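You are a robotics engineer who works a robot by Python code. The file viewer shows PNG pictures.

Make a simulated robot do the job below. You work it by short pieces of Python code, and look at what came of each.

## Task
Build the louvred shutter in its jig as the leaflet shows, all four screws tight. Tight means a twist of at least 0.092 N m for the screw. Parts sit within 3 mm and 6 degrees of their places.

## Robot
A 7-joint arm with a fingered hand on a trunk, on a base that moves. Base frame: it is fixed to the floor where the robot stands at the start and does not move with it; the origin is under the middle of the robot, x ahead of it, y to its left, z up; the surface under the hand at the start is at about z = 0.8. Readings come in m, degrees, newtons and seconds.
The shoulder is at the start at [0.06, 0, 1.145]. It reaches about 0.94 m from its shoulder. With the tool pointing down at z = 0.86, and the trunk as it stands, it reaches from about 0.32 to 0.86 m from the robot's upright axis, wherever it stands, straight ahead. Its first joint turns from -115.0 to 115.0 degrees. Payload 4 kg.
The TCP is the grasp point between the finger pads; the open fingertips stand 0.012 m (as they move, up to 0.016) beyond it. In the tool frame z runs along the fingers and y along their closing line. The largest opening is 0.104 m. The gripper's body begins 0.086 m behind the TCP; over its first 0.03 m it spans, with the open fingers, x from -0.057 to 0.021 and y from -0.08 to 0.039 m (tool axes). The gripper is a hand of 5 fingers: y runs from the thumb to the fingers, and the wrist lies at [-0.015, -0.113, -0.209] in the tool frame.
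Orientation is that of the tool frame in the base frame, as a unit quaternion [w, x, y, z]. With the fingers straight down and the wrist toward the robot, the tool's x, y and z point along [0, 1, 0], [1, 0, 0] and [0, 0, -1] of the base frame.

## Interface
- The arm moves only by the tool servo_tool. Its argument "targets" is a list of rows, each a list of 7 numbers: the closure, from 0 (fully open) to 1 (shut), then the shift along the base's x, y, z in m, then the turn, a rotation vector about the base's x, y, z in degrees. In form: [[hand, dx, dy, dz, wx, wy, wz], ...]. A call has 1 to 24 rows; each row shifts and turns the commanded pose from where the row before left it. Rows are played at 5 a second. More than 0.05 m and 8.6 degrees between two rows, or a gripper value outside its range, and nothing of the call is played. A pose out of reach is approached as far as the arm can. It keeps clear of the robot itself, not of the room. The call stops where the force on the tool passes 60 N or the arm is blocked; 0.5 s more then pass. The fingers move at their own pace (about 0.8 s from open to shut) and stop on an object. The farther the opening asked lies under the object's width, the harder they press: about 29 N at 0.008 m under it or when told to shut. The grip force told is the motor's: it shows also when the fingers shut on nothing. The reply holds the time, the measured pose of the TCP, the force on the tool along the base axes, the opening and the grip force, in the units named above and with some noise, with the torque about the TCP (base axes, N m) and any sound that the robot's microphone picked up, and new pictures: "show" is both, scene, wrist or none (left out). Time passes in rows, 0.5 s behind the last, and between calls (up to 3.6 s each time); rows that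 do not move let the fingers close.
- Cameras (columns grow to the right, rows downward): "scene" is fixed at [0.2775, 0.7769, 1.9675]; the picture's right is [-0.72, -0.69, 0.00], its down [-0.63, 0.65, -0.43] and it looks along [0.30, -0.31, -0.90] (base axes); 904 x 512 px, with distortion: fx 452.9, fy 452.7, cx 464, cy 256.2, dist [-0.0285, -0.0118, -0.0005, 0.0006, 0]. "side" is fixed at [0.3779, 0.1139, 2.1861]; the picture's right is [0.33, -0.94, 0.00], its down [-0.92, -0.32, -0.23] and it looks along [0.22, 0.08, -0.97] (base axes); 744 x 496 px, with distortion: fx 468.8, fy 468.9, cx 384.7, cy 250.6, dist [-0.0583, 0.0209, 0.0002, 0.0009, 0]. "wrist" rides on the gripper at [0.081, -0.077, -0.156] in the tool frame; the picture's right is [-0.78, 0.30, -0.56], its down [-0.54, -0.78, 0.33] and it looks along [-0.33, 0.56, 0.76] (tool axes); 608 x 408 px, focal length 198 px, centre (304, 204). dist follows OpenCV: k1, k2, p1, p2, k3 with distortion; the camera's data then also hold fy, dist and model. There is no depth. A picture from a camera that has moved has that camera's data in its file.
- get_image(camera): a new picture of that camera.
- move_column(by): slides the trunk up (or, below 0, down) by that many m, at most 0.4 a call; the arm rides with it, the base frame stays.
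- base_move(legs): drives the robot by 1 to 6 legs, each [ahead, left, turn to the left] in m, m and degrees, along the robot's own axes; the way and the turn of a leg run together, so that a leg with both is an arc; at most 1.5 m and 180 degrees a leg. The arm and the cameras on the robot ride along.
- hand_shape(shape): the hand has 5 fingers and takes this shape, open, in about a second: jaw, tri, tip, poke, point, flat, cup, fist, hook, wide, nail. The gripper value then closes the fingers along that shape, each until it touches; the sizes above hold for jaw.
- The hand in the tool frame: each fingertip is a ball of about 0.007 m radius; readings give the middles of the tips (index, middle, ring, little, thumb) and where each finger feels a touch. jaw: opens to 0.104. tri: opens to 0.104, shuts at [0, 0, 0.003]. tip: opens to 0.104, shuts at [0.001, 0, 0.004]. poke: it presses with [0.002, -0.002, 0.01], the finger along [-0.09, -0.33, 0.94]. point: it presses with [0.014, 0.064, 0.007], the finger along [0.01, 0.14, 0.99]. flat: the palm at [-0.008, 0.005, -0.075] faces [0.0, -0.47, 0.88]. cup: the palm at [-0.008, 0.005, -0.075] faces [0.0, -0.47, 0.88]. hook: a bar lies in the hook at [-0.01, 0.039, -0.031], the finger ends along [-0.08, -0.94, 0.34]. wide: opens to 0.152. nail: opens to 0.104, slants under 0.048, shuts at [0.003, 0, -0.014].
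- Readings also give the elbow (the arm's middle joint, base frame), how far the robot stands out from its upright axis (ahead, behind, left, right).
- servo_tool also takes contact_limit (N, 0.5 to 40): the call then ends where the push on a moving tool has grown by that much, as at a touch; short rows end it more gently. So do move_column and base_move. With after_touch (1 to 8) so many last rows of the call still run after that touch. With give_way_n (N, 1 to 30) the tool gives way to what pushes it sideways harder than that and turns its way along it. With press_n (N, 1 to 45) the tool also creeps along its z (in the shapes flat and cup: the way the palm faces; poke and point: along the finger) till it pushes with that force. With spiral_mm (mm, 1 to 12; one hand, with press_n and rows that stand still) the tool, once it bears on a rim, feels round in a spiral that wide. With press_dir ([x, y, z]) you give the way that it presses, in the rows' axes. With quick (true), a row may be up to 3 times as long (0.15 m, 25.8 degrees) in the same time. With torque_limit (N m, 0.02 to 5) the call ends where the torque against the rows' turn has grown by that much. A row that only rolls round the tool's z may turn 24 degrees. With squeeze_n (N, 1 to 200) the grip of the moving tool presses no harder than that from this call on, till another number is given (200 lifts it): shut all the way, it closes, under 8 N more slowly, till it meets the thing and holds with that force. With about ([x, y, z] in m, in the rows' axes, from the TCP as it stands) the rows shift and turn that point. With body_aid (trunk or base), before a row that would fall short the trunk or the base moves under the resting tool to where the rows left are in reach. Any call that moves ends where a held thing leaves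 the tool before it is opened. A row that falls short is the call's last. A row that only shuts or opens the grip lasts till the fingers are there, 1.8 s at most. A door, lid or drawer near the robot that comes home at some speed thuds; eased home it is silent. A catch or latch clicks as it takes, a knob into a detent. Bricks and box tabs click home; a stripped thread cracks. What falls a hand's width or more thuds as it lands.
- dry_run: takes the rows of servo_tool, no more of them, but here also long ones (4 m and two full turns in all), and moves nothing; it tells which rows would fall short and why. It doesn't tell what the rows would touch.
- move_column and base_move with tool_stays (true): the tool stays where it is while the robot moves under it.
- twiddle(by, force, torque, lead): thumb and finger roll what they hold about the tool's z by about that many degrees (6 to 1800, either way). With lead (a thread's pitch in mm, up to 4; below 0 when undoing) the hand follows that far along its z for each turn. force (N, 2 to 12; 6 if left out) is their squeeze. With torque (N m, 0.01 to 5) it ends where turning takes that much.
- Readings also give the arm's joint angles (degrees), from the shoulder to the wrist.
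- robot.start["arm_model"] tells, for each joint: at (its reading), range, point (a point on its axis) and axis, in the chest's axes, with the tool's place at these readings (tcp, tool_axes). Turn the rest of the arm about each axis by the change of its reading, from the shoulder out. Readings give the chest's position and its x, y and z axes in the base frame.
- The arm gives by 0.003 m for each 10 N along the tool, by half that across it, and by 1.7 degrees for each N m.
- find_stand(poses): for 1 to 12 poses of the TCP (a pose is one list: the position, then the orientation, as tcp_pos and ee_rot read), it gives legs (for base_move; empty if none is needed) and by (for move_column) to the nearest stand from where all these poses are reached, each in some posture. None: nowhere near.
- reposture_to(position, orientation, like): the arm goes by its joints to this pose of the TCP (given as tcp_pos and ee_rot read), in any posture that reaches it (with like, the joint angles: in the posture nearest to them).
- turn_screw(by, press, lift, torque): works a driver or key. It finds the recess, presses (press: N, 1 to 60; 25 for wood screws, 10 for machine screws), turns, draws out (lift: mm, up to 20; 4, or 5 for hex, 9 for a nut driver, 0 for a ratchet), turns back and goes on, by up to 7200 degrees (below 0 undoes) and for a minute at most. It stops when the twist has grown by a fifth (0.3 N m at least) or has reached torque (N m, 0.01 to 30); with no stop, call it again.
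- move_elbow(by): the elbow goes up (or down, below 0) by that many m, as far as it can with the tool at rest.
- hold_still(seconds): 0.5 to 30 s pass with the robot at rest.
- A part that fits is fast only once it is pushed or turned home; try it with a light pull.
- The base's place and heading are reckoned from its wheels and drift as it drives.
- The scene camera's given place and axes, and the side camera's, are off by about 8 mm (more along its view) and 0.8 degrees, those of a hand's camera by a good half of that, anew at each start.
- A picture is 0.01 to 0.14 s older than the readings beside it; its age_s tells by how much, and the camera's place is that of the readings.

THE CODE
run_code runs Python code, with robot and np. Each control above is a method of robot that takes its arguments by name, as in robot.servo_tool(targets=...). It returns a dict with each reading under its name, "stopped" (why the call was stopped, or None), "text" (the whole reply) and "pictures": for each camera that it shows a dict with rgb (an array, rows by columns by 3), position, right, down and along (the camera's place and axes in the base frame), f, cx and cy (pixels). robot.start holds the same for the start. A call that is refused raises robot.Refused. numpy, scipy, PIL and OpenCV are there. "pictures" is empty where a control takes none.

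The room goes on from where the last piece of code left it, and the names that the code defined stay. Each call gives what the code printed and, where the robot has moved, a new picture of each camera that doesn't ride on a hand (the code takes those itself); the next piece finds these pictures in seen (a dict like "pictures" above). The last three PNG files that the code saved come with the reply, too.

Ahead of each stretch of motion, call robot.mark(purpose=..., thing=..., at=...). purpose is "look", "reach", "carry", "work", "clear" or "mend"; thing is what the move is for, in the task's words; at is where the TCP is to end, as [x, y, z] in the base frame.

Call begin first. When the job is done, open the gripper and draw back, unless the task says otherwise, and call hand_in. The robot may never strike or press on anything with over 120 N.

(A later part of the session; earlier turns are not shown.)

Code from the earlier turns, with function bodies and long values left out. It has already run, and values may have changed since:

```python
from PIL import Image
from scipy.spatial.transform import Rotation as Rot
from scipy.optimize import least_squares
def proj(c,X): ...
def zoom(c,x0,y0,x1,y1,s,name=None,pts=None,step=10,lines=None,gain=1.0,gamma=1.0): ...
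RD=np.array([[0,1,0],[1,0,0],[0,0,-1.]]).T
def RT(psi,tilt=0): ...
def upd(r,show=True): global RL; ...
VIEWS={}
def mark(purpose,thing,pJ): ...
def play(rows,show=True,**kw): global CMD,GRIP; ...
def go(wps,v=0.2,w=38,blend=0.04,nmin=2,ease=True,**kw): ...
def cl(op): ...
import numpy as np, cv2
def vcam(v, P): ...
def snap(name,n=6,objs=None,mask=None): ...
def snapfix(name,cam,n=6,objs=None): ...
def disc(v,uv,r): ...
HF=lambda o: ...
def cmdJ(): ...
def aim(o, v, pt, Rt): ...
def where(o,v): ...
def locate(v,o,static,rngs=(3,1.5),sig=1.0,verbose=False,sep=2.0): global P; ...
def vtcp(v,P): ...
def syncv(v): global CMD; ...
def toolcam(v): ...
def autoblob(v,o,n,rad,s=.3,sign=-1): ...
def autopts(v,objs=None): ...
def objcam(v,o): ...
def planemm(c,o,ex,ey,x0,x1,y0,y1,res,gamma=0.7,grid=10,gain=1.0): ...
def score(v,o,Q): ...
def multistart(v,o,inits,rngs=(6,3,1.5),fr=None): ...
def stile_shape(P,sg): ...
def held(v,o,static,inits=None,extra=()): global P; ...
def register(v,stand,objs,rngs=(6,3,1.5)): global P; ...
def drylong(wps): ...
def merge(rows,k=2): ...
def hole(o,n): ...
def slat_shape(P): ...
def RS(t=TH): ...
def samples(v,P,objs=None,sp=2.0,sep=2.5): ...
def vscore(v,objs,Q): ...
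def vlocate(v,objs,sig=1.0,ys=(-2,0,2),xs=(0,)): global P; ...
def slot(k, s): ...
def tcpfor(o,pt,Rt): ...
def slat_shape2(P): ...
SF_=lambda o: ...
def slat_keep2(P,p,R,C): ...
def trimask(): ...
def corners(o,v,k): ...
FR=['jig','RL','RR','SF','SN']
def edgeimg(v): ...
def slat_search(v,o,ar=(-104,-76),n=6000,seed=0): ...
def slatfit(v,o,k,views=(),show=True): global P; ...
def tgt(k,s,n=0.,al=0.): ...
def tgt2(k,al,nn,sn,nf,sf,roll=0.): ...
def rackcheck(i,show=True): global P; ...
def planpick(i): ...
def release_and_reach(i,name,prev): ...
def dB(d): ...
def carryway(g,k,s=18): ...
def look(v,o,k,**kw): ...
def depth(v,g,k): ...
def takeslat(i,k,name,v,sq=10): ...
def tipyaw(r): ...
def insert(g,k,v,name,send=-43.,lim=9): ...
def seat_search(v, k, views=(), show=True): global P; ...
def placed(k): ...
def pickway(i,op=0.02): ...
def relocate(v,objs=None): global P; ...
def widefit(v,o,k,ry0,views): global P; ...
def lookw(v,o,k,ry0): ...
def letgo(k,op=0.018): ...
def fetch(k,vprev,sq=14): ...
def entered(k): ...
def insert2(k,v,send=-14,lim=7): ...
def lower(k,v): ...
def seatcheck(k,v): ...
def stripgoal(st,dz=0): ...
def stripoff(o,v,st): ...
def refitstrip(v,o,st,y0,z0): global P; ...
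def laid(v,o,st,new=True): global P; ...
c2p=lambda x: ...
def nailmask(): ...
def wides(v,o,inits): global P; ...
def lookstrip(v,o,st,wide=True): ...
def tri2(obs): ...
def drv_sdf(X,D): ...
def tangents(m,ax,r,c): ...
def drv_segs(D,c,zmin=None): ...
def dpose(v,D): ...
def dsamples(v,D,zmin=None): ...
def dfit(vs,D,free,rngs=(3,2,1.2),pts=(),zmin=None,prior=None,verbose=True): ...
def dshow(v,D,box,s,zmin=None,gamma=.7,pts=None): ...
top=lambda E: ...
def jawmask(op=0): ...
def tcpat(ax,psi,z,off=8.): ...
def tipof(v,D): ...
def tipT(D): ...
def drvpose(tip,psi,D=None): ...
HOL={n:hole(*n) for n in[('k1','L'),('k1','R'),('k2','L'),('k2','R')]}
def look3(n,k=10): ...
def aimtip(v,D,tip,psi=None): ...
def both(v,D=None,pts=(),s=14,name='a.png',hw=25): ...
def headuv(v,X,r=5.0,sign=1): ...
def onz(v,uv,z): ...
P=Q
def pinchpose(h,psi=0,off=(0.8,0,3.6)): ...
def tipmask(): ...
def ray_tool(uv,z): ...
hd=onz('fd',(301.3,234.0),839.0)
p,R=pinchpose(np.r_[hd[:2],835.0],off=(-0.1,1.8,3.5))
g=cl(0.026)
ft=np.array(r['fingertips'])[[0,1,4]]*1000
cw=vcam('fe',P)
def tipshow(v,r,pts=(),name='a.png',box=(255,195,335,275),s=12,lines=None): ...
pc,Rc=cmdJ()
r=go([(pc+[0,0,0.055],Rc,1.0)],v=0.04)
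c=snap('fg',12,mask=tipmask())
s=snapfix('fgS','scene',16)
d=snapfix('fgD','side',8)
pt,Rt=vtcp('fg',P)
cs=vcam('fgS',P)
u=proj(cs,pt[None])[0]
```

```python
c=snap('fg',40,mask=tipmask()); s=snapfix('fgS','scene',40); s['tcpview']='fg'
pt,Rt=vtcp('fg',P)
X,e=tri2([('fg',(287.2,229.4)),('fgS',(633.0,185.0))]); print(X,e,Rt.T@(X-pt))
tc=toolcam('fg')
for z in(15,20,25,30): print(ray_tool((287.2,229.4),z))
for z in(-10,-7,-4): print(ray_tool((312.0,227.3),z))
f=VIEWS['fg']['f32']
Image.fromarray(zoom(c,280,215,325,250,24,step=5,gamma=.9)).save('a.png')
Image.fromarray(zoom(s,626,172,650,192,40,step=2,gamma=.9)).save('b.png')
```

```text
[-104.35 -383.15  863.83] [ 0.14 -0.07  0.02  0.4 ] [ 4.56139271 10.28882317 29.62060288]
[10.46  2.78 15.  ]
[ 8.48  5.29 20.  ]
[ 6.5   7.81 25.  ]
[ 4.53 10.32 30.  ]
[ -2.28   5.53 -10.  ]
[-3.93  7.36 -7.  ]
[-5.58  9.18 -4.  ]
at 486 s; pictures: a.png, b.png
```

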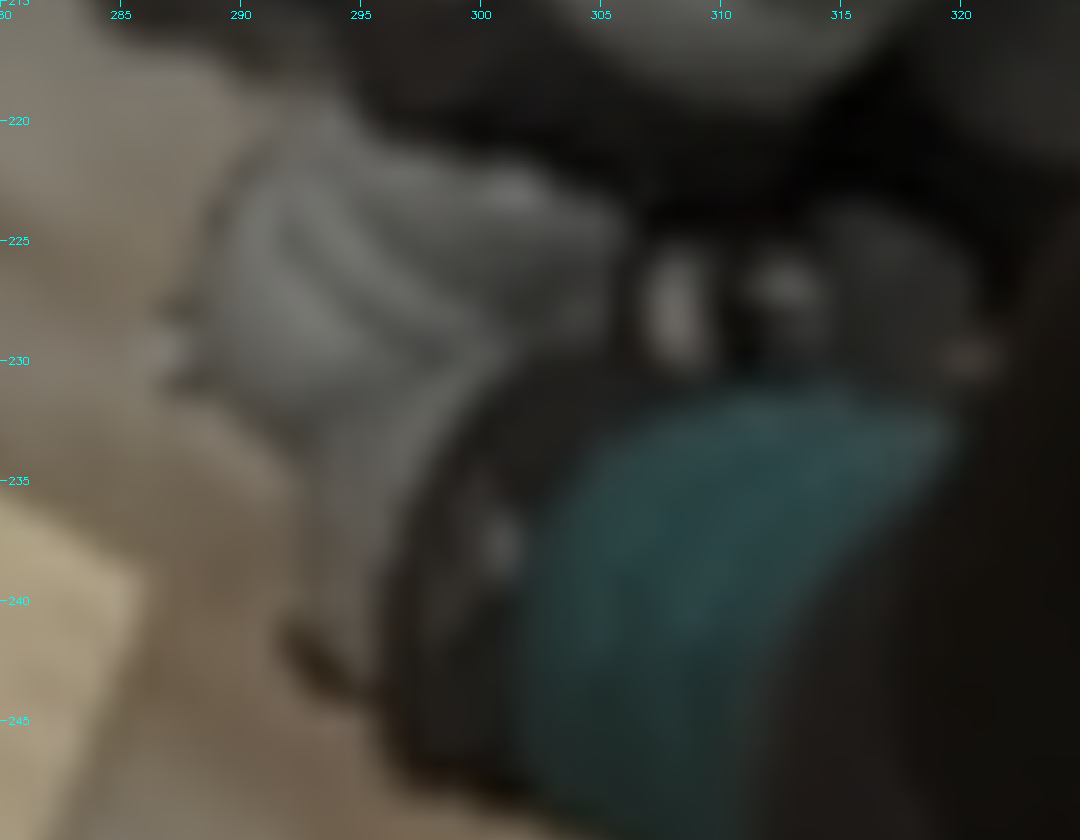

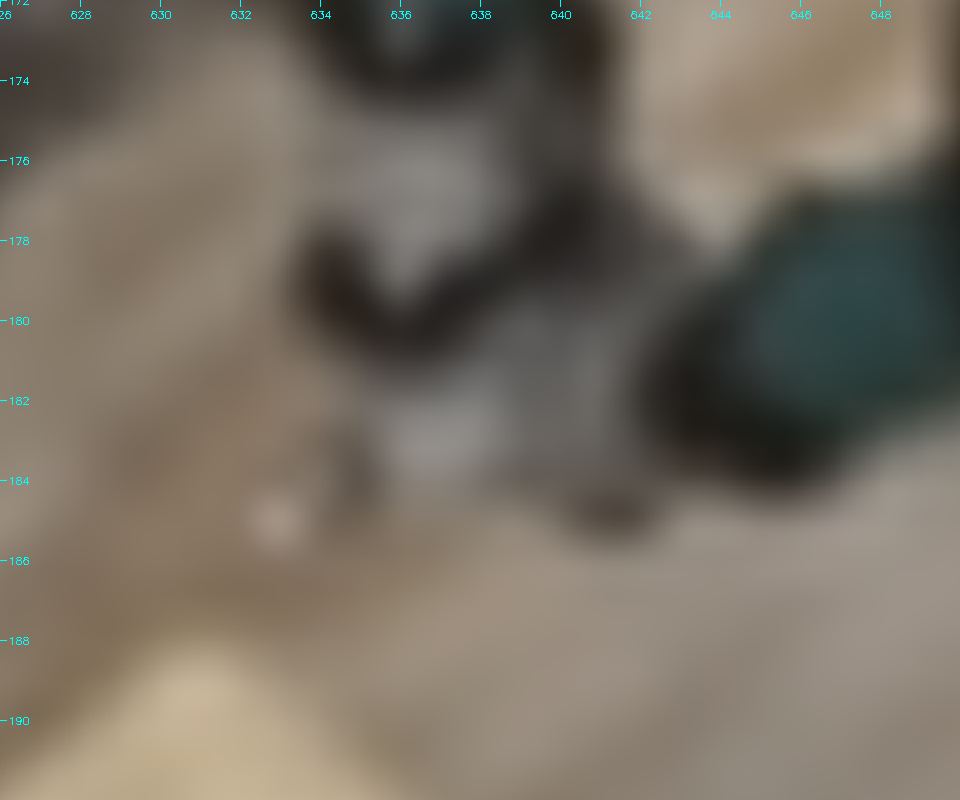

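```python
SH=np.array([-2.0,5.2,-10.5]); ST=np.array([4.6,10.3,29.6])
def scrpose(tip,SH,ST,psi=0,frac=1.0):
    a=RT(psi)@(ST-SH); a/=np.linalg.norm(a); ax=np.cross(a,[0,0,-1]); dR=Rot.from_rotvec(frac*ax/np.linalg.norm(ax)*np.arcsin(np.linalg.norm(ax))).as_matrix(); R=dR@RT(psi)
    return (np.array(tip)-R@ST)/1000,R
syncv('fg')
H_=HOL['k2','R']
p1,R1=scrpose(H_+[0,0,22],SH,ST); p2,R2=scrpose(H_+[0,0,7],SH,ST); print(p2,Rot.from_matrix(R2@RD.T).as_euler('zyx',degrees=True))
print(drylong([(p1,R1),(p2,R2),(p2-[0,0,0.025],R2)])['text'][:200])
mark('carry','first screw',p2)
r=go([(p1,R1,1.0),(p2,R2,1.0)],v=0.12,blend=0.012); print(r['fingertips'],r.get('touch'))
def looks(n,k=24,objs=None):
    c=snap(n,k,mask=tipmask()); s=snapfix(n+'S','scene',k); s['tcpview']=n; relocate(n,objs or FR+['k1','k2']); print('tcp',np.round(vtcp(n,P)[0],1)); return c,s
def scrshow(v,SH,ST,pts=(),name='a.png',g=.8):
    pt,Rt=vtcp(v,P); X=np.array([pt+Rt@ST,pt+Rt@SH]+list(pts)); cs=vcam(v+'S',P); u=np.round(proj(cs,X[:1])[0])
    A=zoom(VIEWS[v],272,210,322,255,16,step=5,gamma=g,pts=proj(vcam(v,P),X)); B=zoom(VIEWS[v+'S'],u[0]-10,u[1]-14,u[0]+14,u[1]+10,30,step=2,gamma=g,pts=proj(cs,X))
    Image.fromarray(np.hstack([A,B])).save(name); print('tip',np.round(X[0],1),'uv',np.round(proj(vcam(v,P),X[:1])[0],1),np.round(proj(cs,X[:1])[0],1))
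c,s=looks('fh'); scrshow('fh',SH,ST,[H_])
```

```text
seen-cmd [ 0.22 -0.54 -0.03] [0.25 0.2  0.19]
[-0.10475877 -0.17447477  0.89163676] [ 0.58546167  7.15286247 -9.34643284]
every row is in reach
fingertips at the last pose, as now bent (base frame): [[0.441, 0.118, 0.863], [0.44, 0.101, 0.865], [0.438, 0.096, 0.932], [0.436, 0.086, 0.94], [0.434, 0.111, 0.866]]
t 489.5 stop None p [0.4377, 0.1111, 0.892] F [-0.2, 0.0, -0.4] T [0.02, 0.03, -0.02] op 0.0 gf 2.5 q [27.1, 31.4, -6.1, 130.8, -43.4, -16.7, 10.8]
   {'touch': [None, [-0.0033, 0.0063, -0.0021], None, None, None], "joints allow a turn about the tool's z of": [250.0, -10.0]}
   J [-102.5 -176.   892.3] rot(z,y,x) [ 0.55  7.31 -9.52] true-cmd [ 2.3 -1.5  0.7] [-0.18  0.15 -0.06]
[[0.0082, 0.0032, 0.0029], [-0.0093, 0.0044, 0.0035], [-0.025, -0.006, -0.0607], [-0.0356, -0.0072, -0.0673], [0.0001, -0.0034, 0.0015]] [None, [-0.0033, 0.0063, -0.0021], None, None, None]
    [(512, [-2.0, 2.1, -0.1]), (511, [-2.0, 2.1, -0.1]), (512, [-2.0, 2.1, -0.1]), (512, [-2.0, 2.1, -0.1]), (297, [0.6, 1.6, -1.6])]
   view off [-2.03  2.14 -0.07  0.05  0.    0.06]
tcp [-104.4 -173.6  892.2]
tip [ -98.  -174.   861.2] uv [287.3 229.3] [580.5 223.1]
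at 490 s; pictures: scene, side, a.png
```

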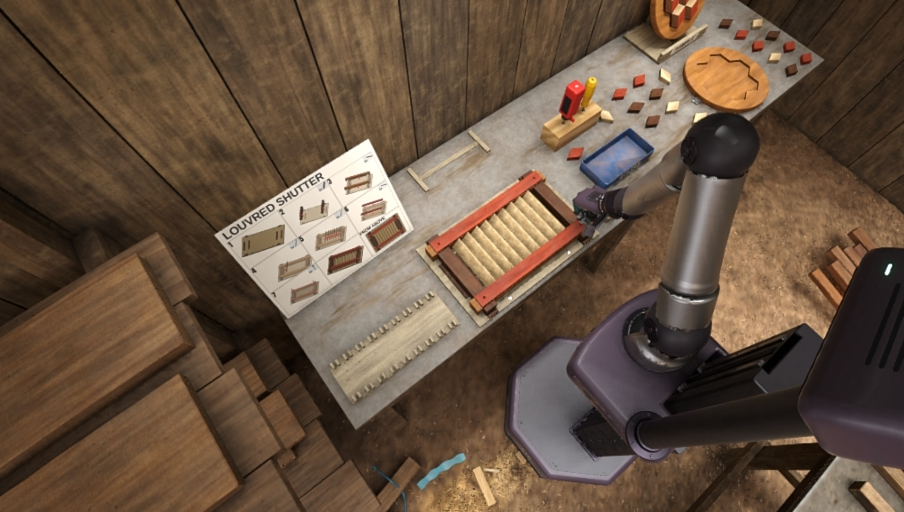

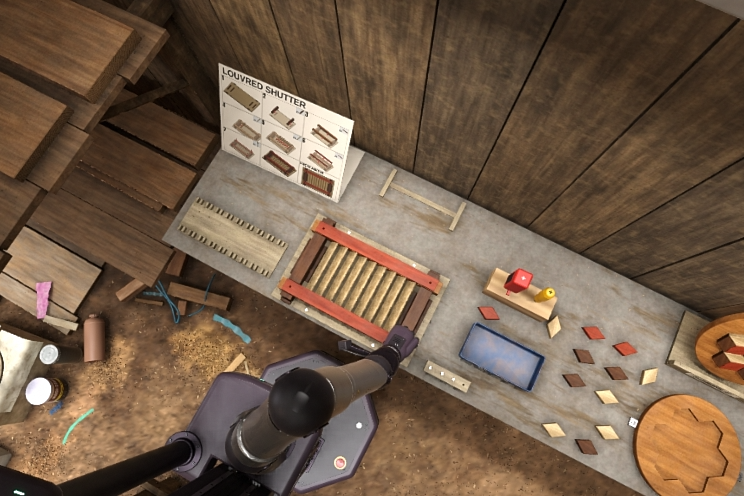

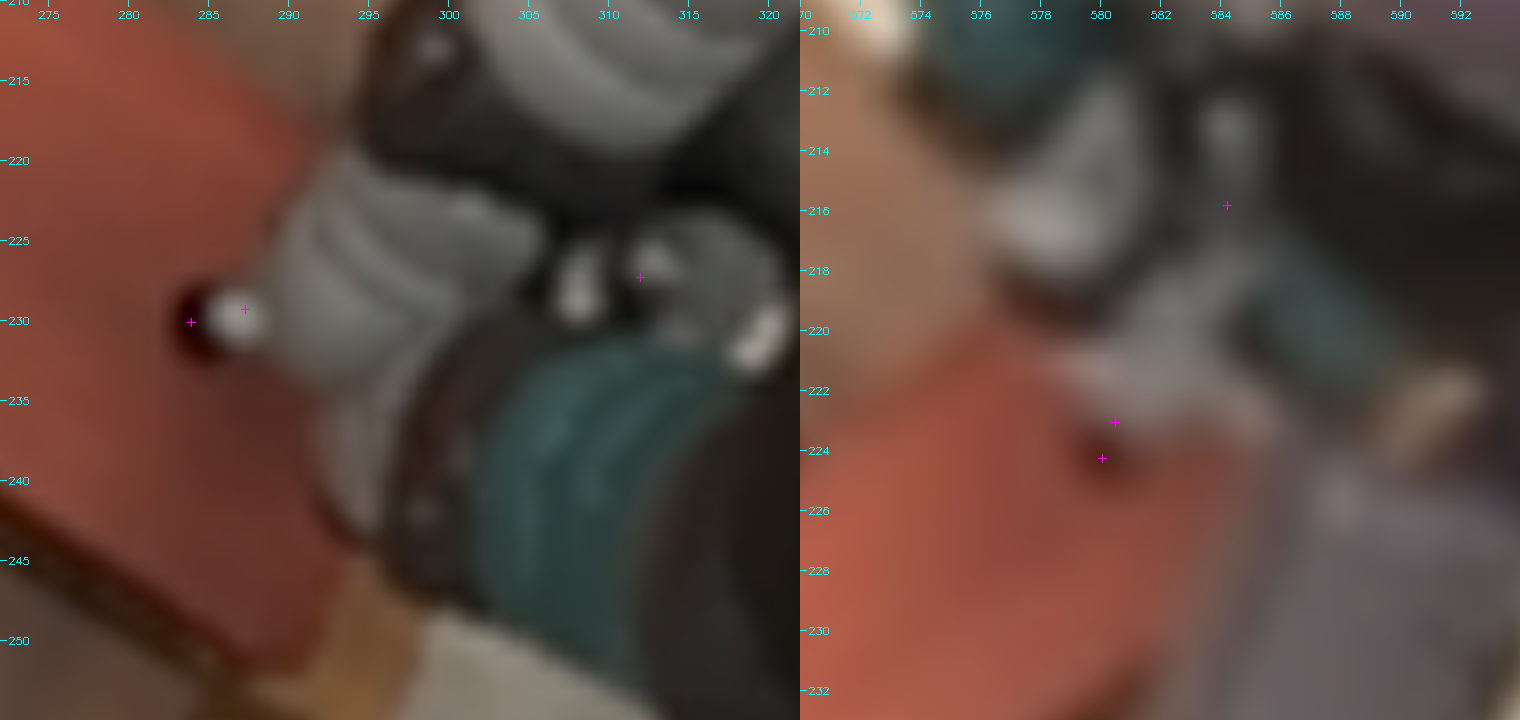

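```python
def entry(v,tipuv,holeuv,ztool,zs,deep=13.0,half=2.0):
    global tc
    tc=toolcam(v); T=ray_tool(tipuv,ztool); pt,Rt=vtcp(v,P); X=pt+Rt@T; cw=vcam(v,P); ray=X-cw['position']; ray/=-ray[2]
    s=least_squares(lambda x:proj(cw,np.array([[x[0],x[1],zs]]))[0]-holeuv,X[:2]); Hc=np.r_[s.x,zs]
    print('   point',np.round(X,1),'tool',T,'hole',np.round(Hc,1),'ray',np.round(ray,2))
    return [(Hc-half*ray-X)/1000,(Hc+half*0.6*ray-X)/1000,(Hc+[0,0,-5]-X)/1000,(Hc+[0,0,-deep]-X)/1000],Hc
ds,Hc=entry('fh',(286.6,229.6),(284.8,230.15),28.0,H_[2],deep=7); print(H_,np.round(np.array(ds)*1000,1))
pc,Rc=cmdJ(); mark('carry','first screw',pc+ds[-1])
r=go([(pc+d_,Rc,1.0) for d_ in ds],v=0.012,blend=0.0,ease=False,contact_limit=2.5); print(r['fingertips'],r.get('touch'))
c,s=looks('fi',12); scrshow('fi',SH,ST,[Hc])
```

```text
point [ -99.4 -172.5  862.7] tool [ 5.89  8.73 28.  ] hole [ -97.7 -175.8  853.6] ray [ 0.38 -0.57 -1.  ]
[ -98.27180626 -174.80928258  853.63325267] [[  0.9  -2.2  -7.1]
 [  2.1  -4.  -10.3]
 [  1.7  -3.3 -14.1]
 [  1.7  -3.3 -16.1]]
t 491.5 stop None p [0.4391, 0.1069, 0.876] F [0.2, 0.8, 0.1] T [0.01, -0.04, -0.01] op 0.0 gf 3.0 q [25.6, 35.1, -8.1, 129.8, -41.0, -19.6, 8.7]
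   {'touch': [[0.0041, 0.0034, 0.0031], [-0.0046, 0.0057, -0.0035], None, None, None], "joints allow a turn about the tool's z of": [240.0, -10.0]}
   J [-101.  -178.7  876.5] rot(z,y,x) [ 0.5   7.3  -9.44] true-cmd [ 2.1 -0.9  1. ] [-0.11  0.13 -0.11]
[[0.0082, 0.0032, 0.0029], [-0.0093, 0.0044, 0.0035], [-0.025, -0.006, -0.0607], [-0.0356, -0.0072, -0.0673], [0.0001, -0.0034, 0.0015]] [[0.0041, 0.0034, 0.0031], [-0.0046, 0.0057, -0.0035], None, None, None]
    [(531, [-2.0, 1.3, -0.4]), (532, [-2.0, 1.3, -0.4]), (531, [-2.0, 1.3, -0.4]), (532, [-2.0, 1.3, -0.4]), (289, [0.6, 0.8, -1.5])]
   view off [-2.04  1.3  -0.38  0.01  0.01  0.1 ]
tcp [-102.8 -177.3  876.1]
tip [ -96.4 -177.7  845.1] uv [287.3 229.3] [579.6 224.7]
at 491 s; pictures: scene, side, a.png
```

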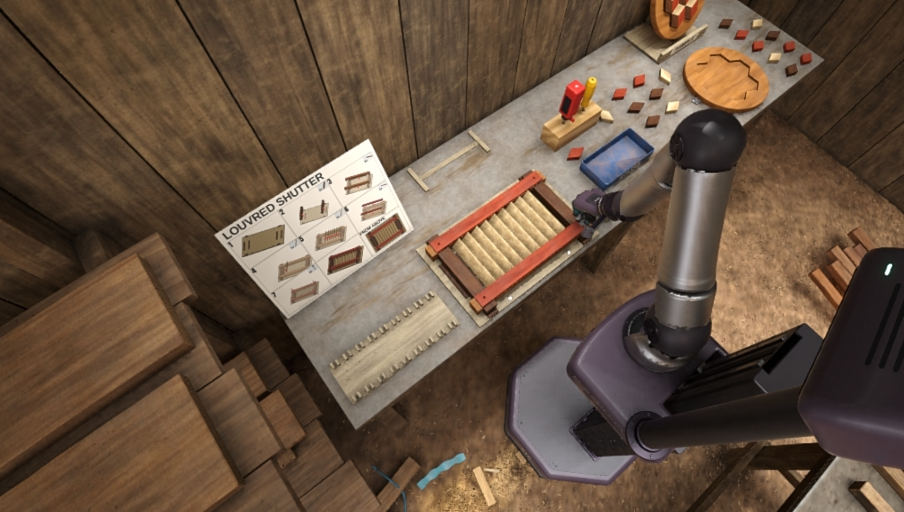

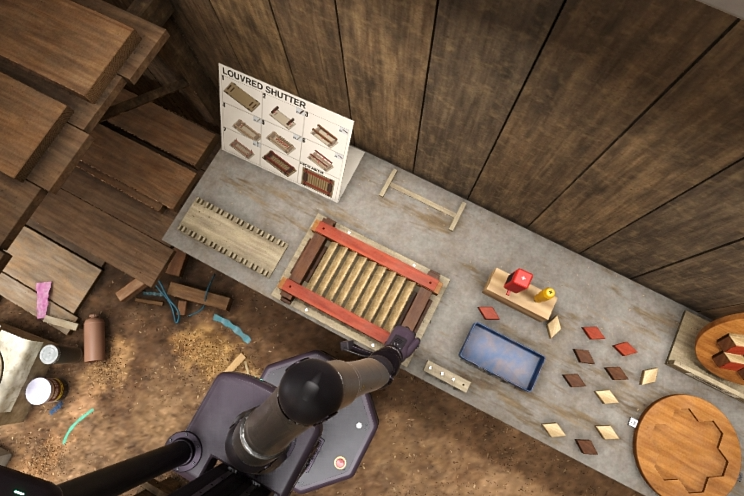

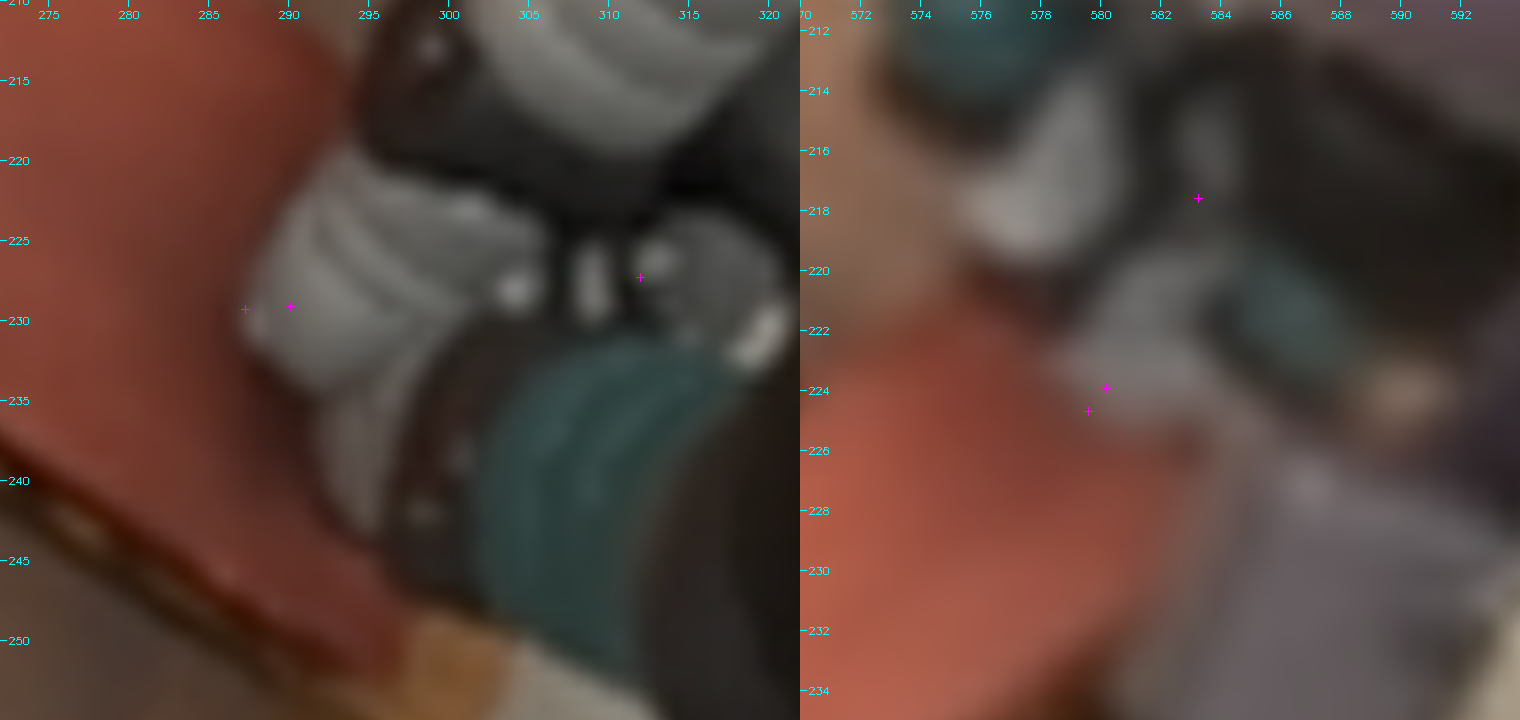

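```python
pc,Rc=cmdJ(); p=pc+[-0.0007,0.001,-0.008]; mark('carry','first screw',p)
r=go([(p,Rc,1.0)],v=0.012,ease=False,contact_limit=2.0); print(r['fingertips'],r.get('touch'))
c,s=looks('fj',12); scrshow('fj',SH,ST,[Hc])
```

```text
t 493.1 stop stopped in row 4: the force on the tool changed by as much as was asked; the commanded pose now lies on the row's line, as far along as the tool got p [0.4387, 0.1085, 0.8683] F [-0.5, -0.2, 0.1] T [-0.02, 0.0, -0.04] op 0.0 gf 2.5 q [24.5, 36.5, -9.0, 129.8, -39.4, -20.9, 7.7]
   {'touch': [None, [-0.0043, 0.0068, -0.0021], None, None, None], "joints allow a turn about the tool's z of": [240.0, -10.0], 'stopped in row 4': "the force on the tool changed by as much as was asked; the commanded pose now lies on the row's line, as far along as the tool got"}
   J [-102.  -178.2  869.4] rot(z,y,x) [ 0.49  7.33 -9.5 ] true-cmd [-0.8 -1.   1.1] [-0.05  0.13 -0.09]
[[0.0086, 0.0014, 0.0026], [-0.0093, 0.0044, 0.0035], [-0.025, -0.006, -0.0607], [-0.0356, -0.0072, -0.0673], [0.0001, -0.0034, 0.0015]] [None, [-0.0043, 0.0068, -0.0021], None, None, None]
    [(551, [-1.3, 2.3, -0.2]), (551, [-1.3, 2.3, -0.2]), (552, [-1.3, 2.3, -0.2]), (550, [-1.3, 2.3, -0.1]), (552, [-1.3, 2.3, -0.2])]
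   view off [-1.32  2.28 -0.16  0.06  0.02  0.11]
tcp [-103.2 -175.7  869.1]
tip [ -96.8 -176.1  838.1] uv [287.3 229.3] [578.7 226.3]
at 493 s; pictures: scene, side, a.png
```

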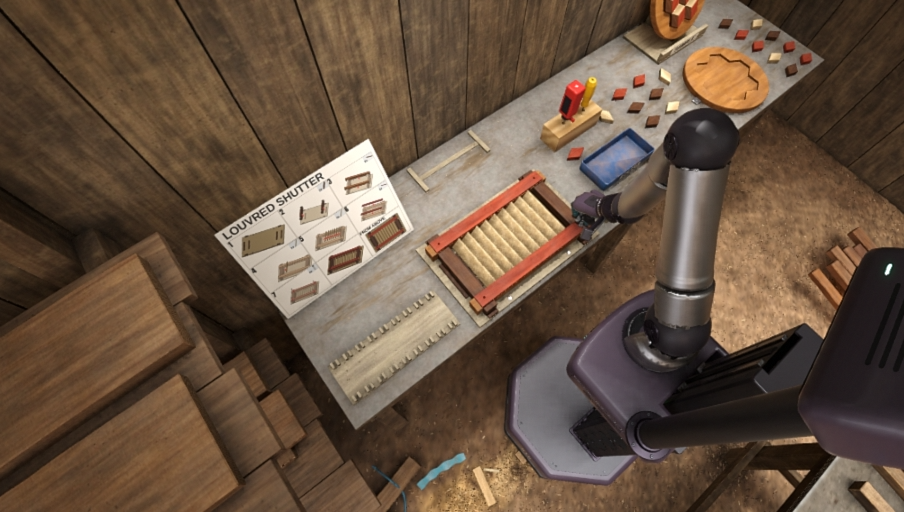

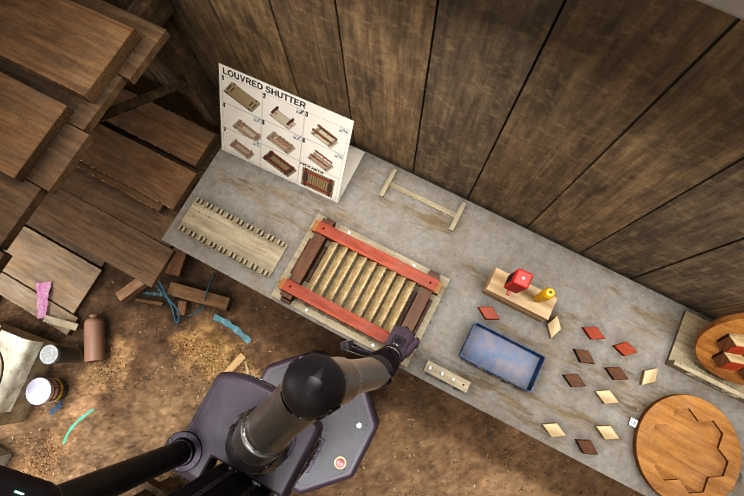

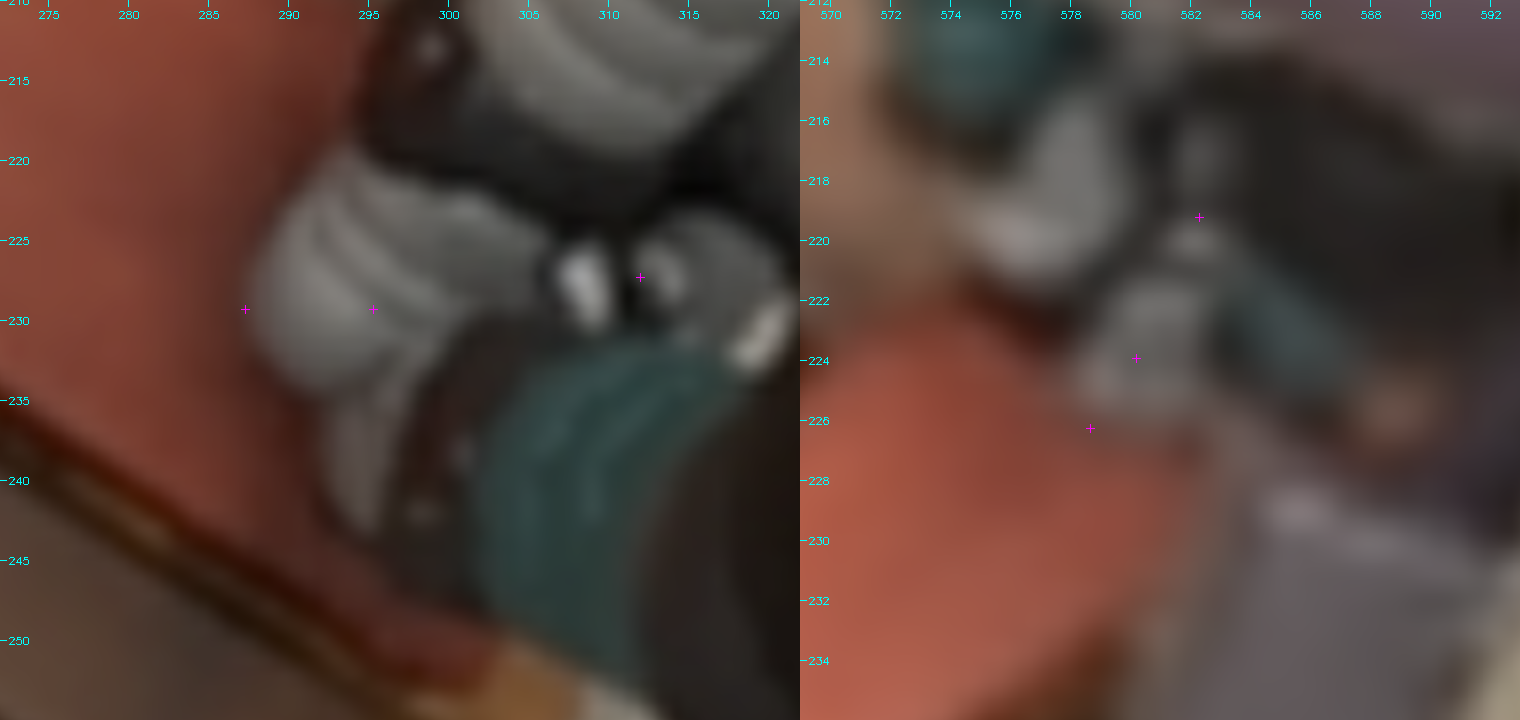

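```python
syncv('fj'); pc,Rc=cmdJ(); mark('clear','first screw',pc+[0,0,0.03])
g=cl(0.026)
rows=[[cl(0.008),0,0,0.0003,0,0,0],[cl(0.016),0,0,0.0005,0,0,0],[g,0,0,0.0007,0,0,0],[g,0,0,0.001,0,0,0],[g,0,0,0.006,0,0,0],[g,0,0,0.011,0,0,0],[g,0,0,0.011,0,0,0]]
r=play(rows); print(r['fingertips'],r.get('touch'),r.get('sound'))
c,s=looks('fk',16)
cw=vcam('fk',P)
Image.fromarray(zoom(c,245,195,335,275,12,step=10,gamma=.8,pts=proj(cw,np.array([Hc+[0,0,z] for z in(0,5,10,15,20,25)])))).save('a.png')
```

```text
seen-cmd [-1.99  1.54  0.82] [0.01 0.14 0.01]
t 496.1 stop None p [0.4395, 0.108, 0.899] F [0.0, 0.1, 0.5] T [0.02, 0.0, -0.03] op 0.0263 gf 0.0 q [29.3, 30.0, -4.0, 130.5, -45.7, -14.9, 12.5]
   {"joints allow a turn about the tool's z of": [250.0, 0.0]}
   J [-102.4 -176.9  900.4] rot(z,y,x) [ 0.46  7.2  -9.43] true-cmd [ 0.8 -1.2  0.8] [ 0.01 -0.15 -0.12]
[[0.0089, 0.0205, 0.0043], [-0.0091, 0.0206, 0.004], [-0.0244, -0.0072, -0.0545], [-0.0358, -0.008, -0.0616], [-0.0002, -0.021, 0.0022]] None None
    [(454, [-1.3, 0.9, -1.0]), (454, [-1.3, 0.9, -1.0]), (454, [-1.3, 0.9, -1.0]), (455, [-1.3, 0.9, -1.0]), (456, [-1.3, 0.9, -1.0])]
   view off [-1.26  0.87 -1.03 -0.01 -0.    0.13]
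tcp [-103.4 -176.   899.4]
at 496 s; pictures: scene, side, a.png
```

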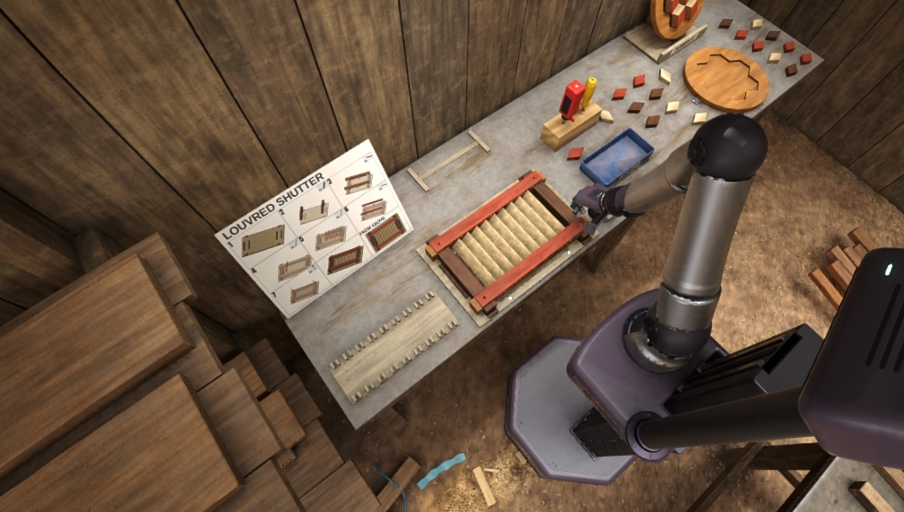

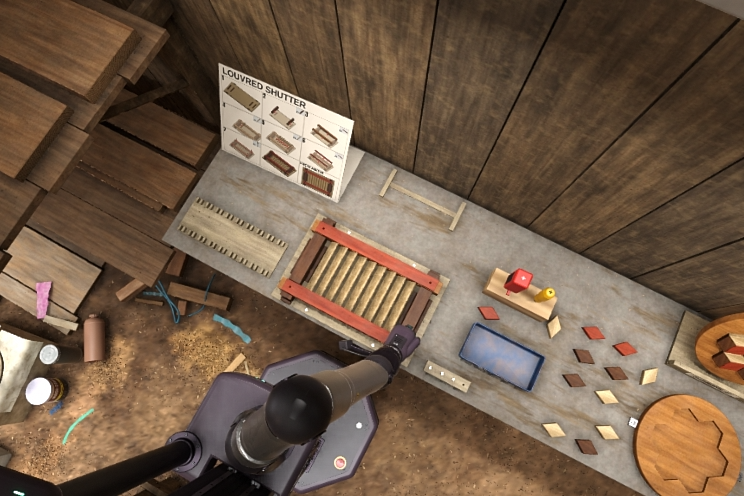

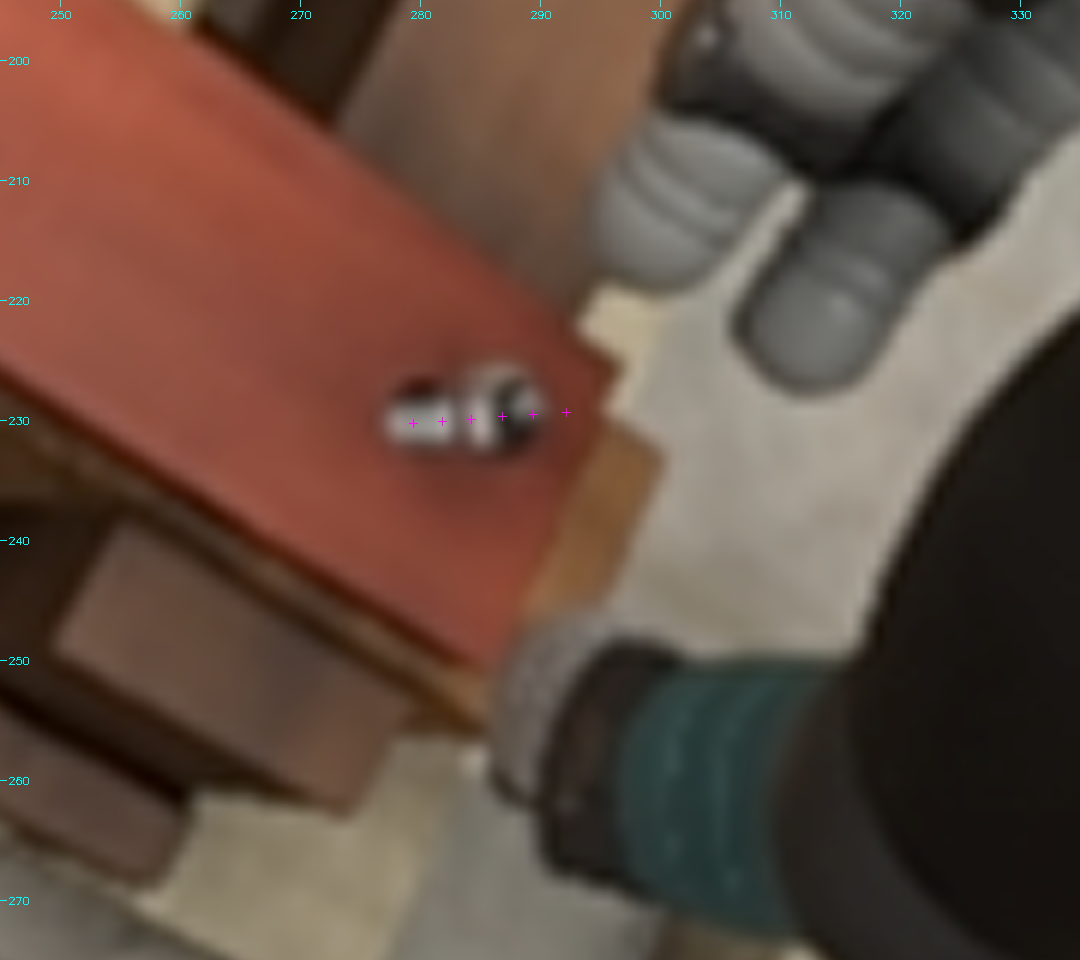

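```python
SET={('k2','R'):onz('fk',(287.0,229.2),869.5)}; print(SET,Hc)
syncv('fk')
def reach_screw(hd,name,v,via=()):
    p,R=pinchpose(np.r_[hd[:2],835.0],off=(-0.1,1.8,3.5)); g=cl(0.026)
    mark('reach',name,p)
    r=go(list(via)+[(p+[0,0,0.035],R,g),(p,R,g)],v=0.16,blend=0.02)
    c=snap(v,8,mask=tipmask()); relocate(v,FR+['k1','k2','blk']); print('tcp',np.round(vtcp(v,P)[0],1),'want',np.round(p*1000,1),r['fingertips'])
    tipshow(v,r,[hd]); return r
hd2=onz('fe',(273.5,212.7),839.0); print(hd2)
r=reach_screw(hd2,'second screw','fl',via=[(np.array([-0.108,-0.26,0.90]),RT(0),None)])
```

```text
{('k2', 'R'): array([ -97.45143367, -175.28936712,  869.5       ])} [ -97.73351953 -175.82436911  853.63325267]
   seen-cmd [-0.17 -0.27 -0.22] [-0.   -0.15  0.01]
[-112.20122575 -352.31754594  839.        ]
t 498.5 stop None p [0.4056, -0.0643, 0.8389] F [0.9, 0.5, -0.5] T [0.01, -0.01, 0.0] op 0.0262 gf 0.0 q [63.5, 51.6, 3.3, 103.3, -99.6, -30.1, 44.4]
   {"joints allow a turn about the tool's z of": [250.0, -290.0]}
   J [-112.8 -354.3  838.4] rot(z,y,x) [-0.1  -0.21 -0.14] true-cmd [ 1.2 -2.1 -0.1] [-0.14 -0.21 -0.1 ]
    [(588, [-1.8, 1.6, -1.2]), (587, [-1.8, 1.6, -1.2]), (308, [-1.8, -1.6, -1.0]), (587, [-1.8, 1.6, -1.2]), (511, [1.6, 1.9, -1.4])]
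   view off [-1.8   1.62 -1.21 -0.01 -0.11  0.02]
tcp [-114.3 -352.7  837.3] want [-114.  -352.2  838.5] [[0.0089, 0.0205, 0.0043], [-0.0091, 0.0206, 0.004], [-0.0244, -0.0072, -0.0545], [-0.0358, -0.008, -0.0616], [-0.0002, -0.021, 0.0022]]
at 499 s; pictures: scene, side, a.png
```

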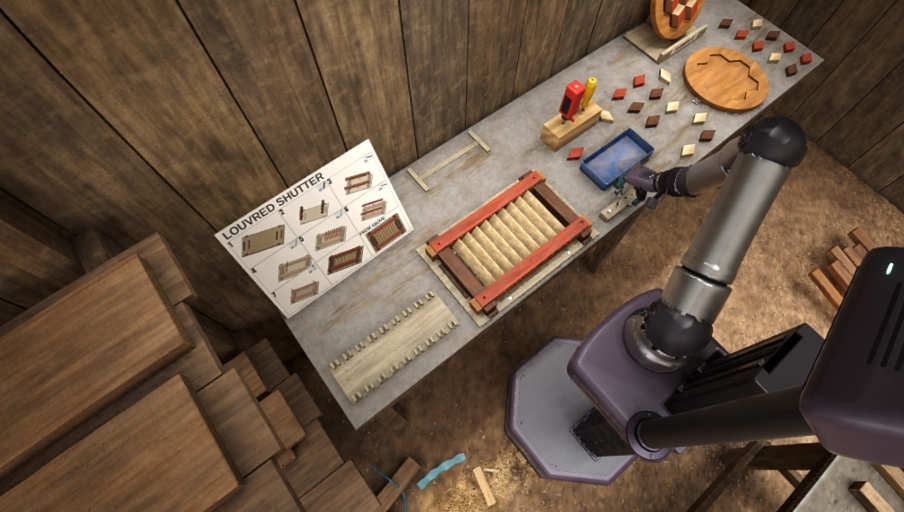

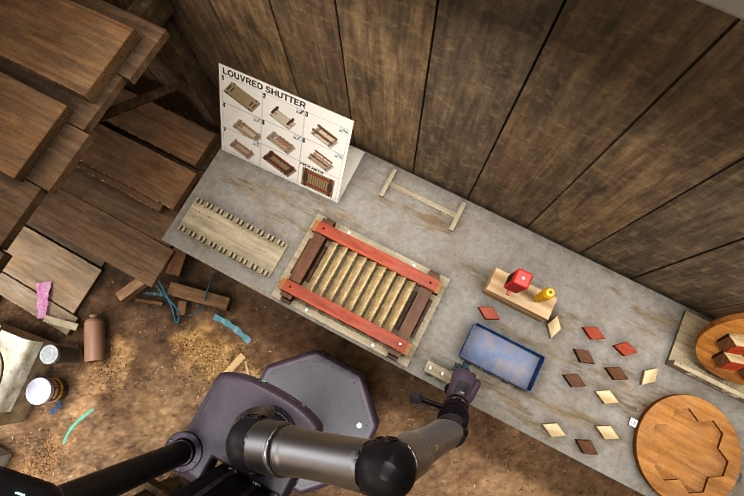

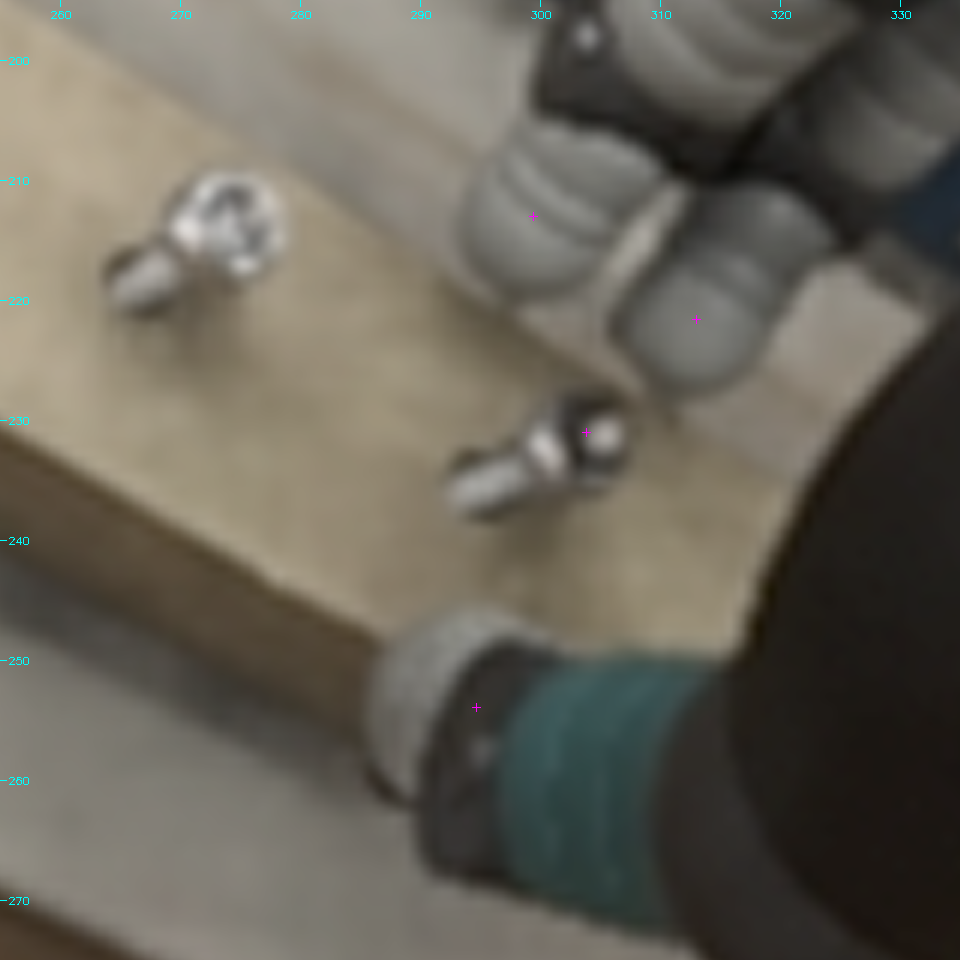

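```python
def take_screw(name,v):
    mark('reach',name,cmdJ()[0])
    r=play([[cl(o),0,0,0,0,0,0] for o in(0.017,0.011,0.006)]+[[1.0,0,0,0,0,0,0]],squeeze_n=4); print(r['fingertips'],r.get('touch'))
    pc,Rc=cmdJ(); mark('carry',name,pc+[0,0,0.056])
    r=go([(pc+[0,0,0.056],Rc,1.0)],v=0.05); print(r['fingertips'],r.get('touch'))
    looks(v,30,FR+['k1','k2','blk']); scrshow(v,SH,ST); return r
r=take_screw('second screw','fm')
```

```text
t 501.9 stop None p [0.4054, -0.0642, 0.8389] F [0.0, -0.3, 0.2] T [-0.02, -0.01, 0.0] op 0.0073 gf 4.2 q [63.5, 51.6, 3.3, 103.3, -99.6, -30.1, 44.4]
   {'mean force': [-0.06, 0.07, -0.17], 'touch': [None, None, None, None, [-0.0002, -0.0012, -0.0014]], "joints allow a turn about the tool's z of": [250.0, -290.0]}
   J [-113.2 -354.3  838.4] rot(z,y,x) [-0.12 -0.21 -0.13] true-cmd [ 0.8 -2.1 -0.1] [-0.13 -0.21 -0.12]
[[0.0092, 0.0077, 0.0029], [-0.0087, 0.0087, 0.0039], [-0.0252, -0.0064, -0.0617], [-0.0376, -0.0063, -0.0672], [0.0007, -0.0068, 0.0013]] [None, None, None, None, [-0.0002, -0.0012, -0.0014]]
t 504.0 stop None p [0.4057, -0.0647, 0.8946] F [-0.8, 0.2, 0.1] T [0.03, 0.04, -0.02] op 0.0 gf 3.7 q [60.1, 43.3, -0.9, 105.1, -106.6, -34.0, 55.1]
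   {"joints allow a turn about the tool's z of": [250.0, -290.0]}
   J [-112.2 -353.1  893.8] rot(z,y,x) [-0.05 -0.03 -0.22] true-cmd [ 1.8 -0.8 -0.7] [-0.22 -0.03 -0.05]
[[0.0082, 0.002, 0.0031], [-0.0086, 0.0041, 0.0019], [-0.0252, -0.0064, -0.0617], [-0.0362, -0.0072, -0.066], [0.0003, -0.003, 0.0026]] None
    [(504, [-2.4, -0.2, 0.0]), (504, [-2.4, -0.2, 0.1]), (505, [-2.4, -0.2, -0.0]), (505, [-2.4, -0.2, 0.1]), (464, [-1.2, -0.2, -0.4])]
   view off [-2.42 -0.18 -0.01  0.02 -0.11  0.  ]
tcp [-114.3 -353.2  893.9]
tip [-104.  -348.7  864.3] uv [287.3 229.3] [625.  191.4]
at 504 s; pictures: scene, side, a.png
```

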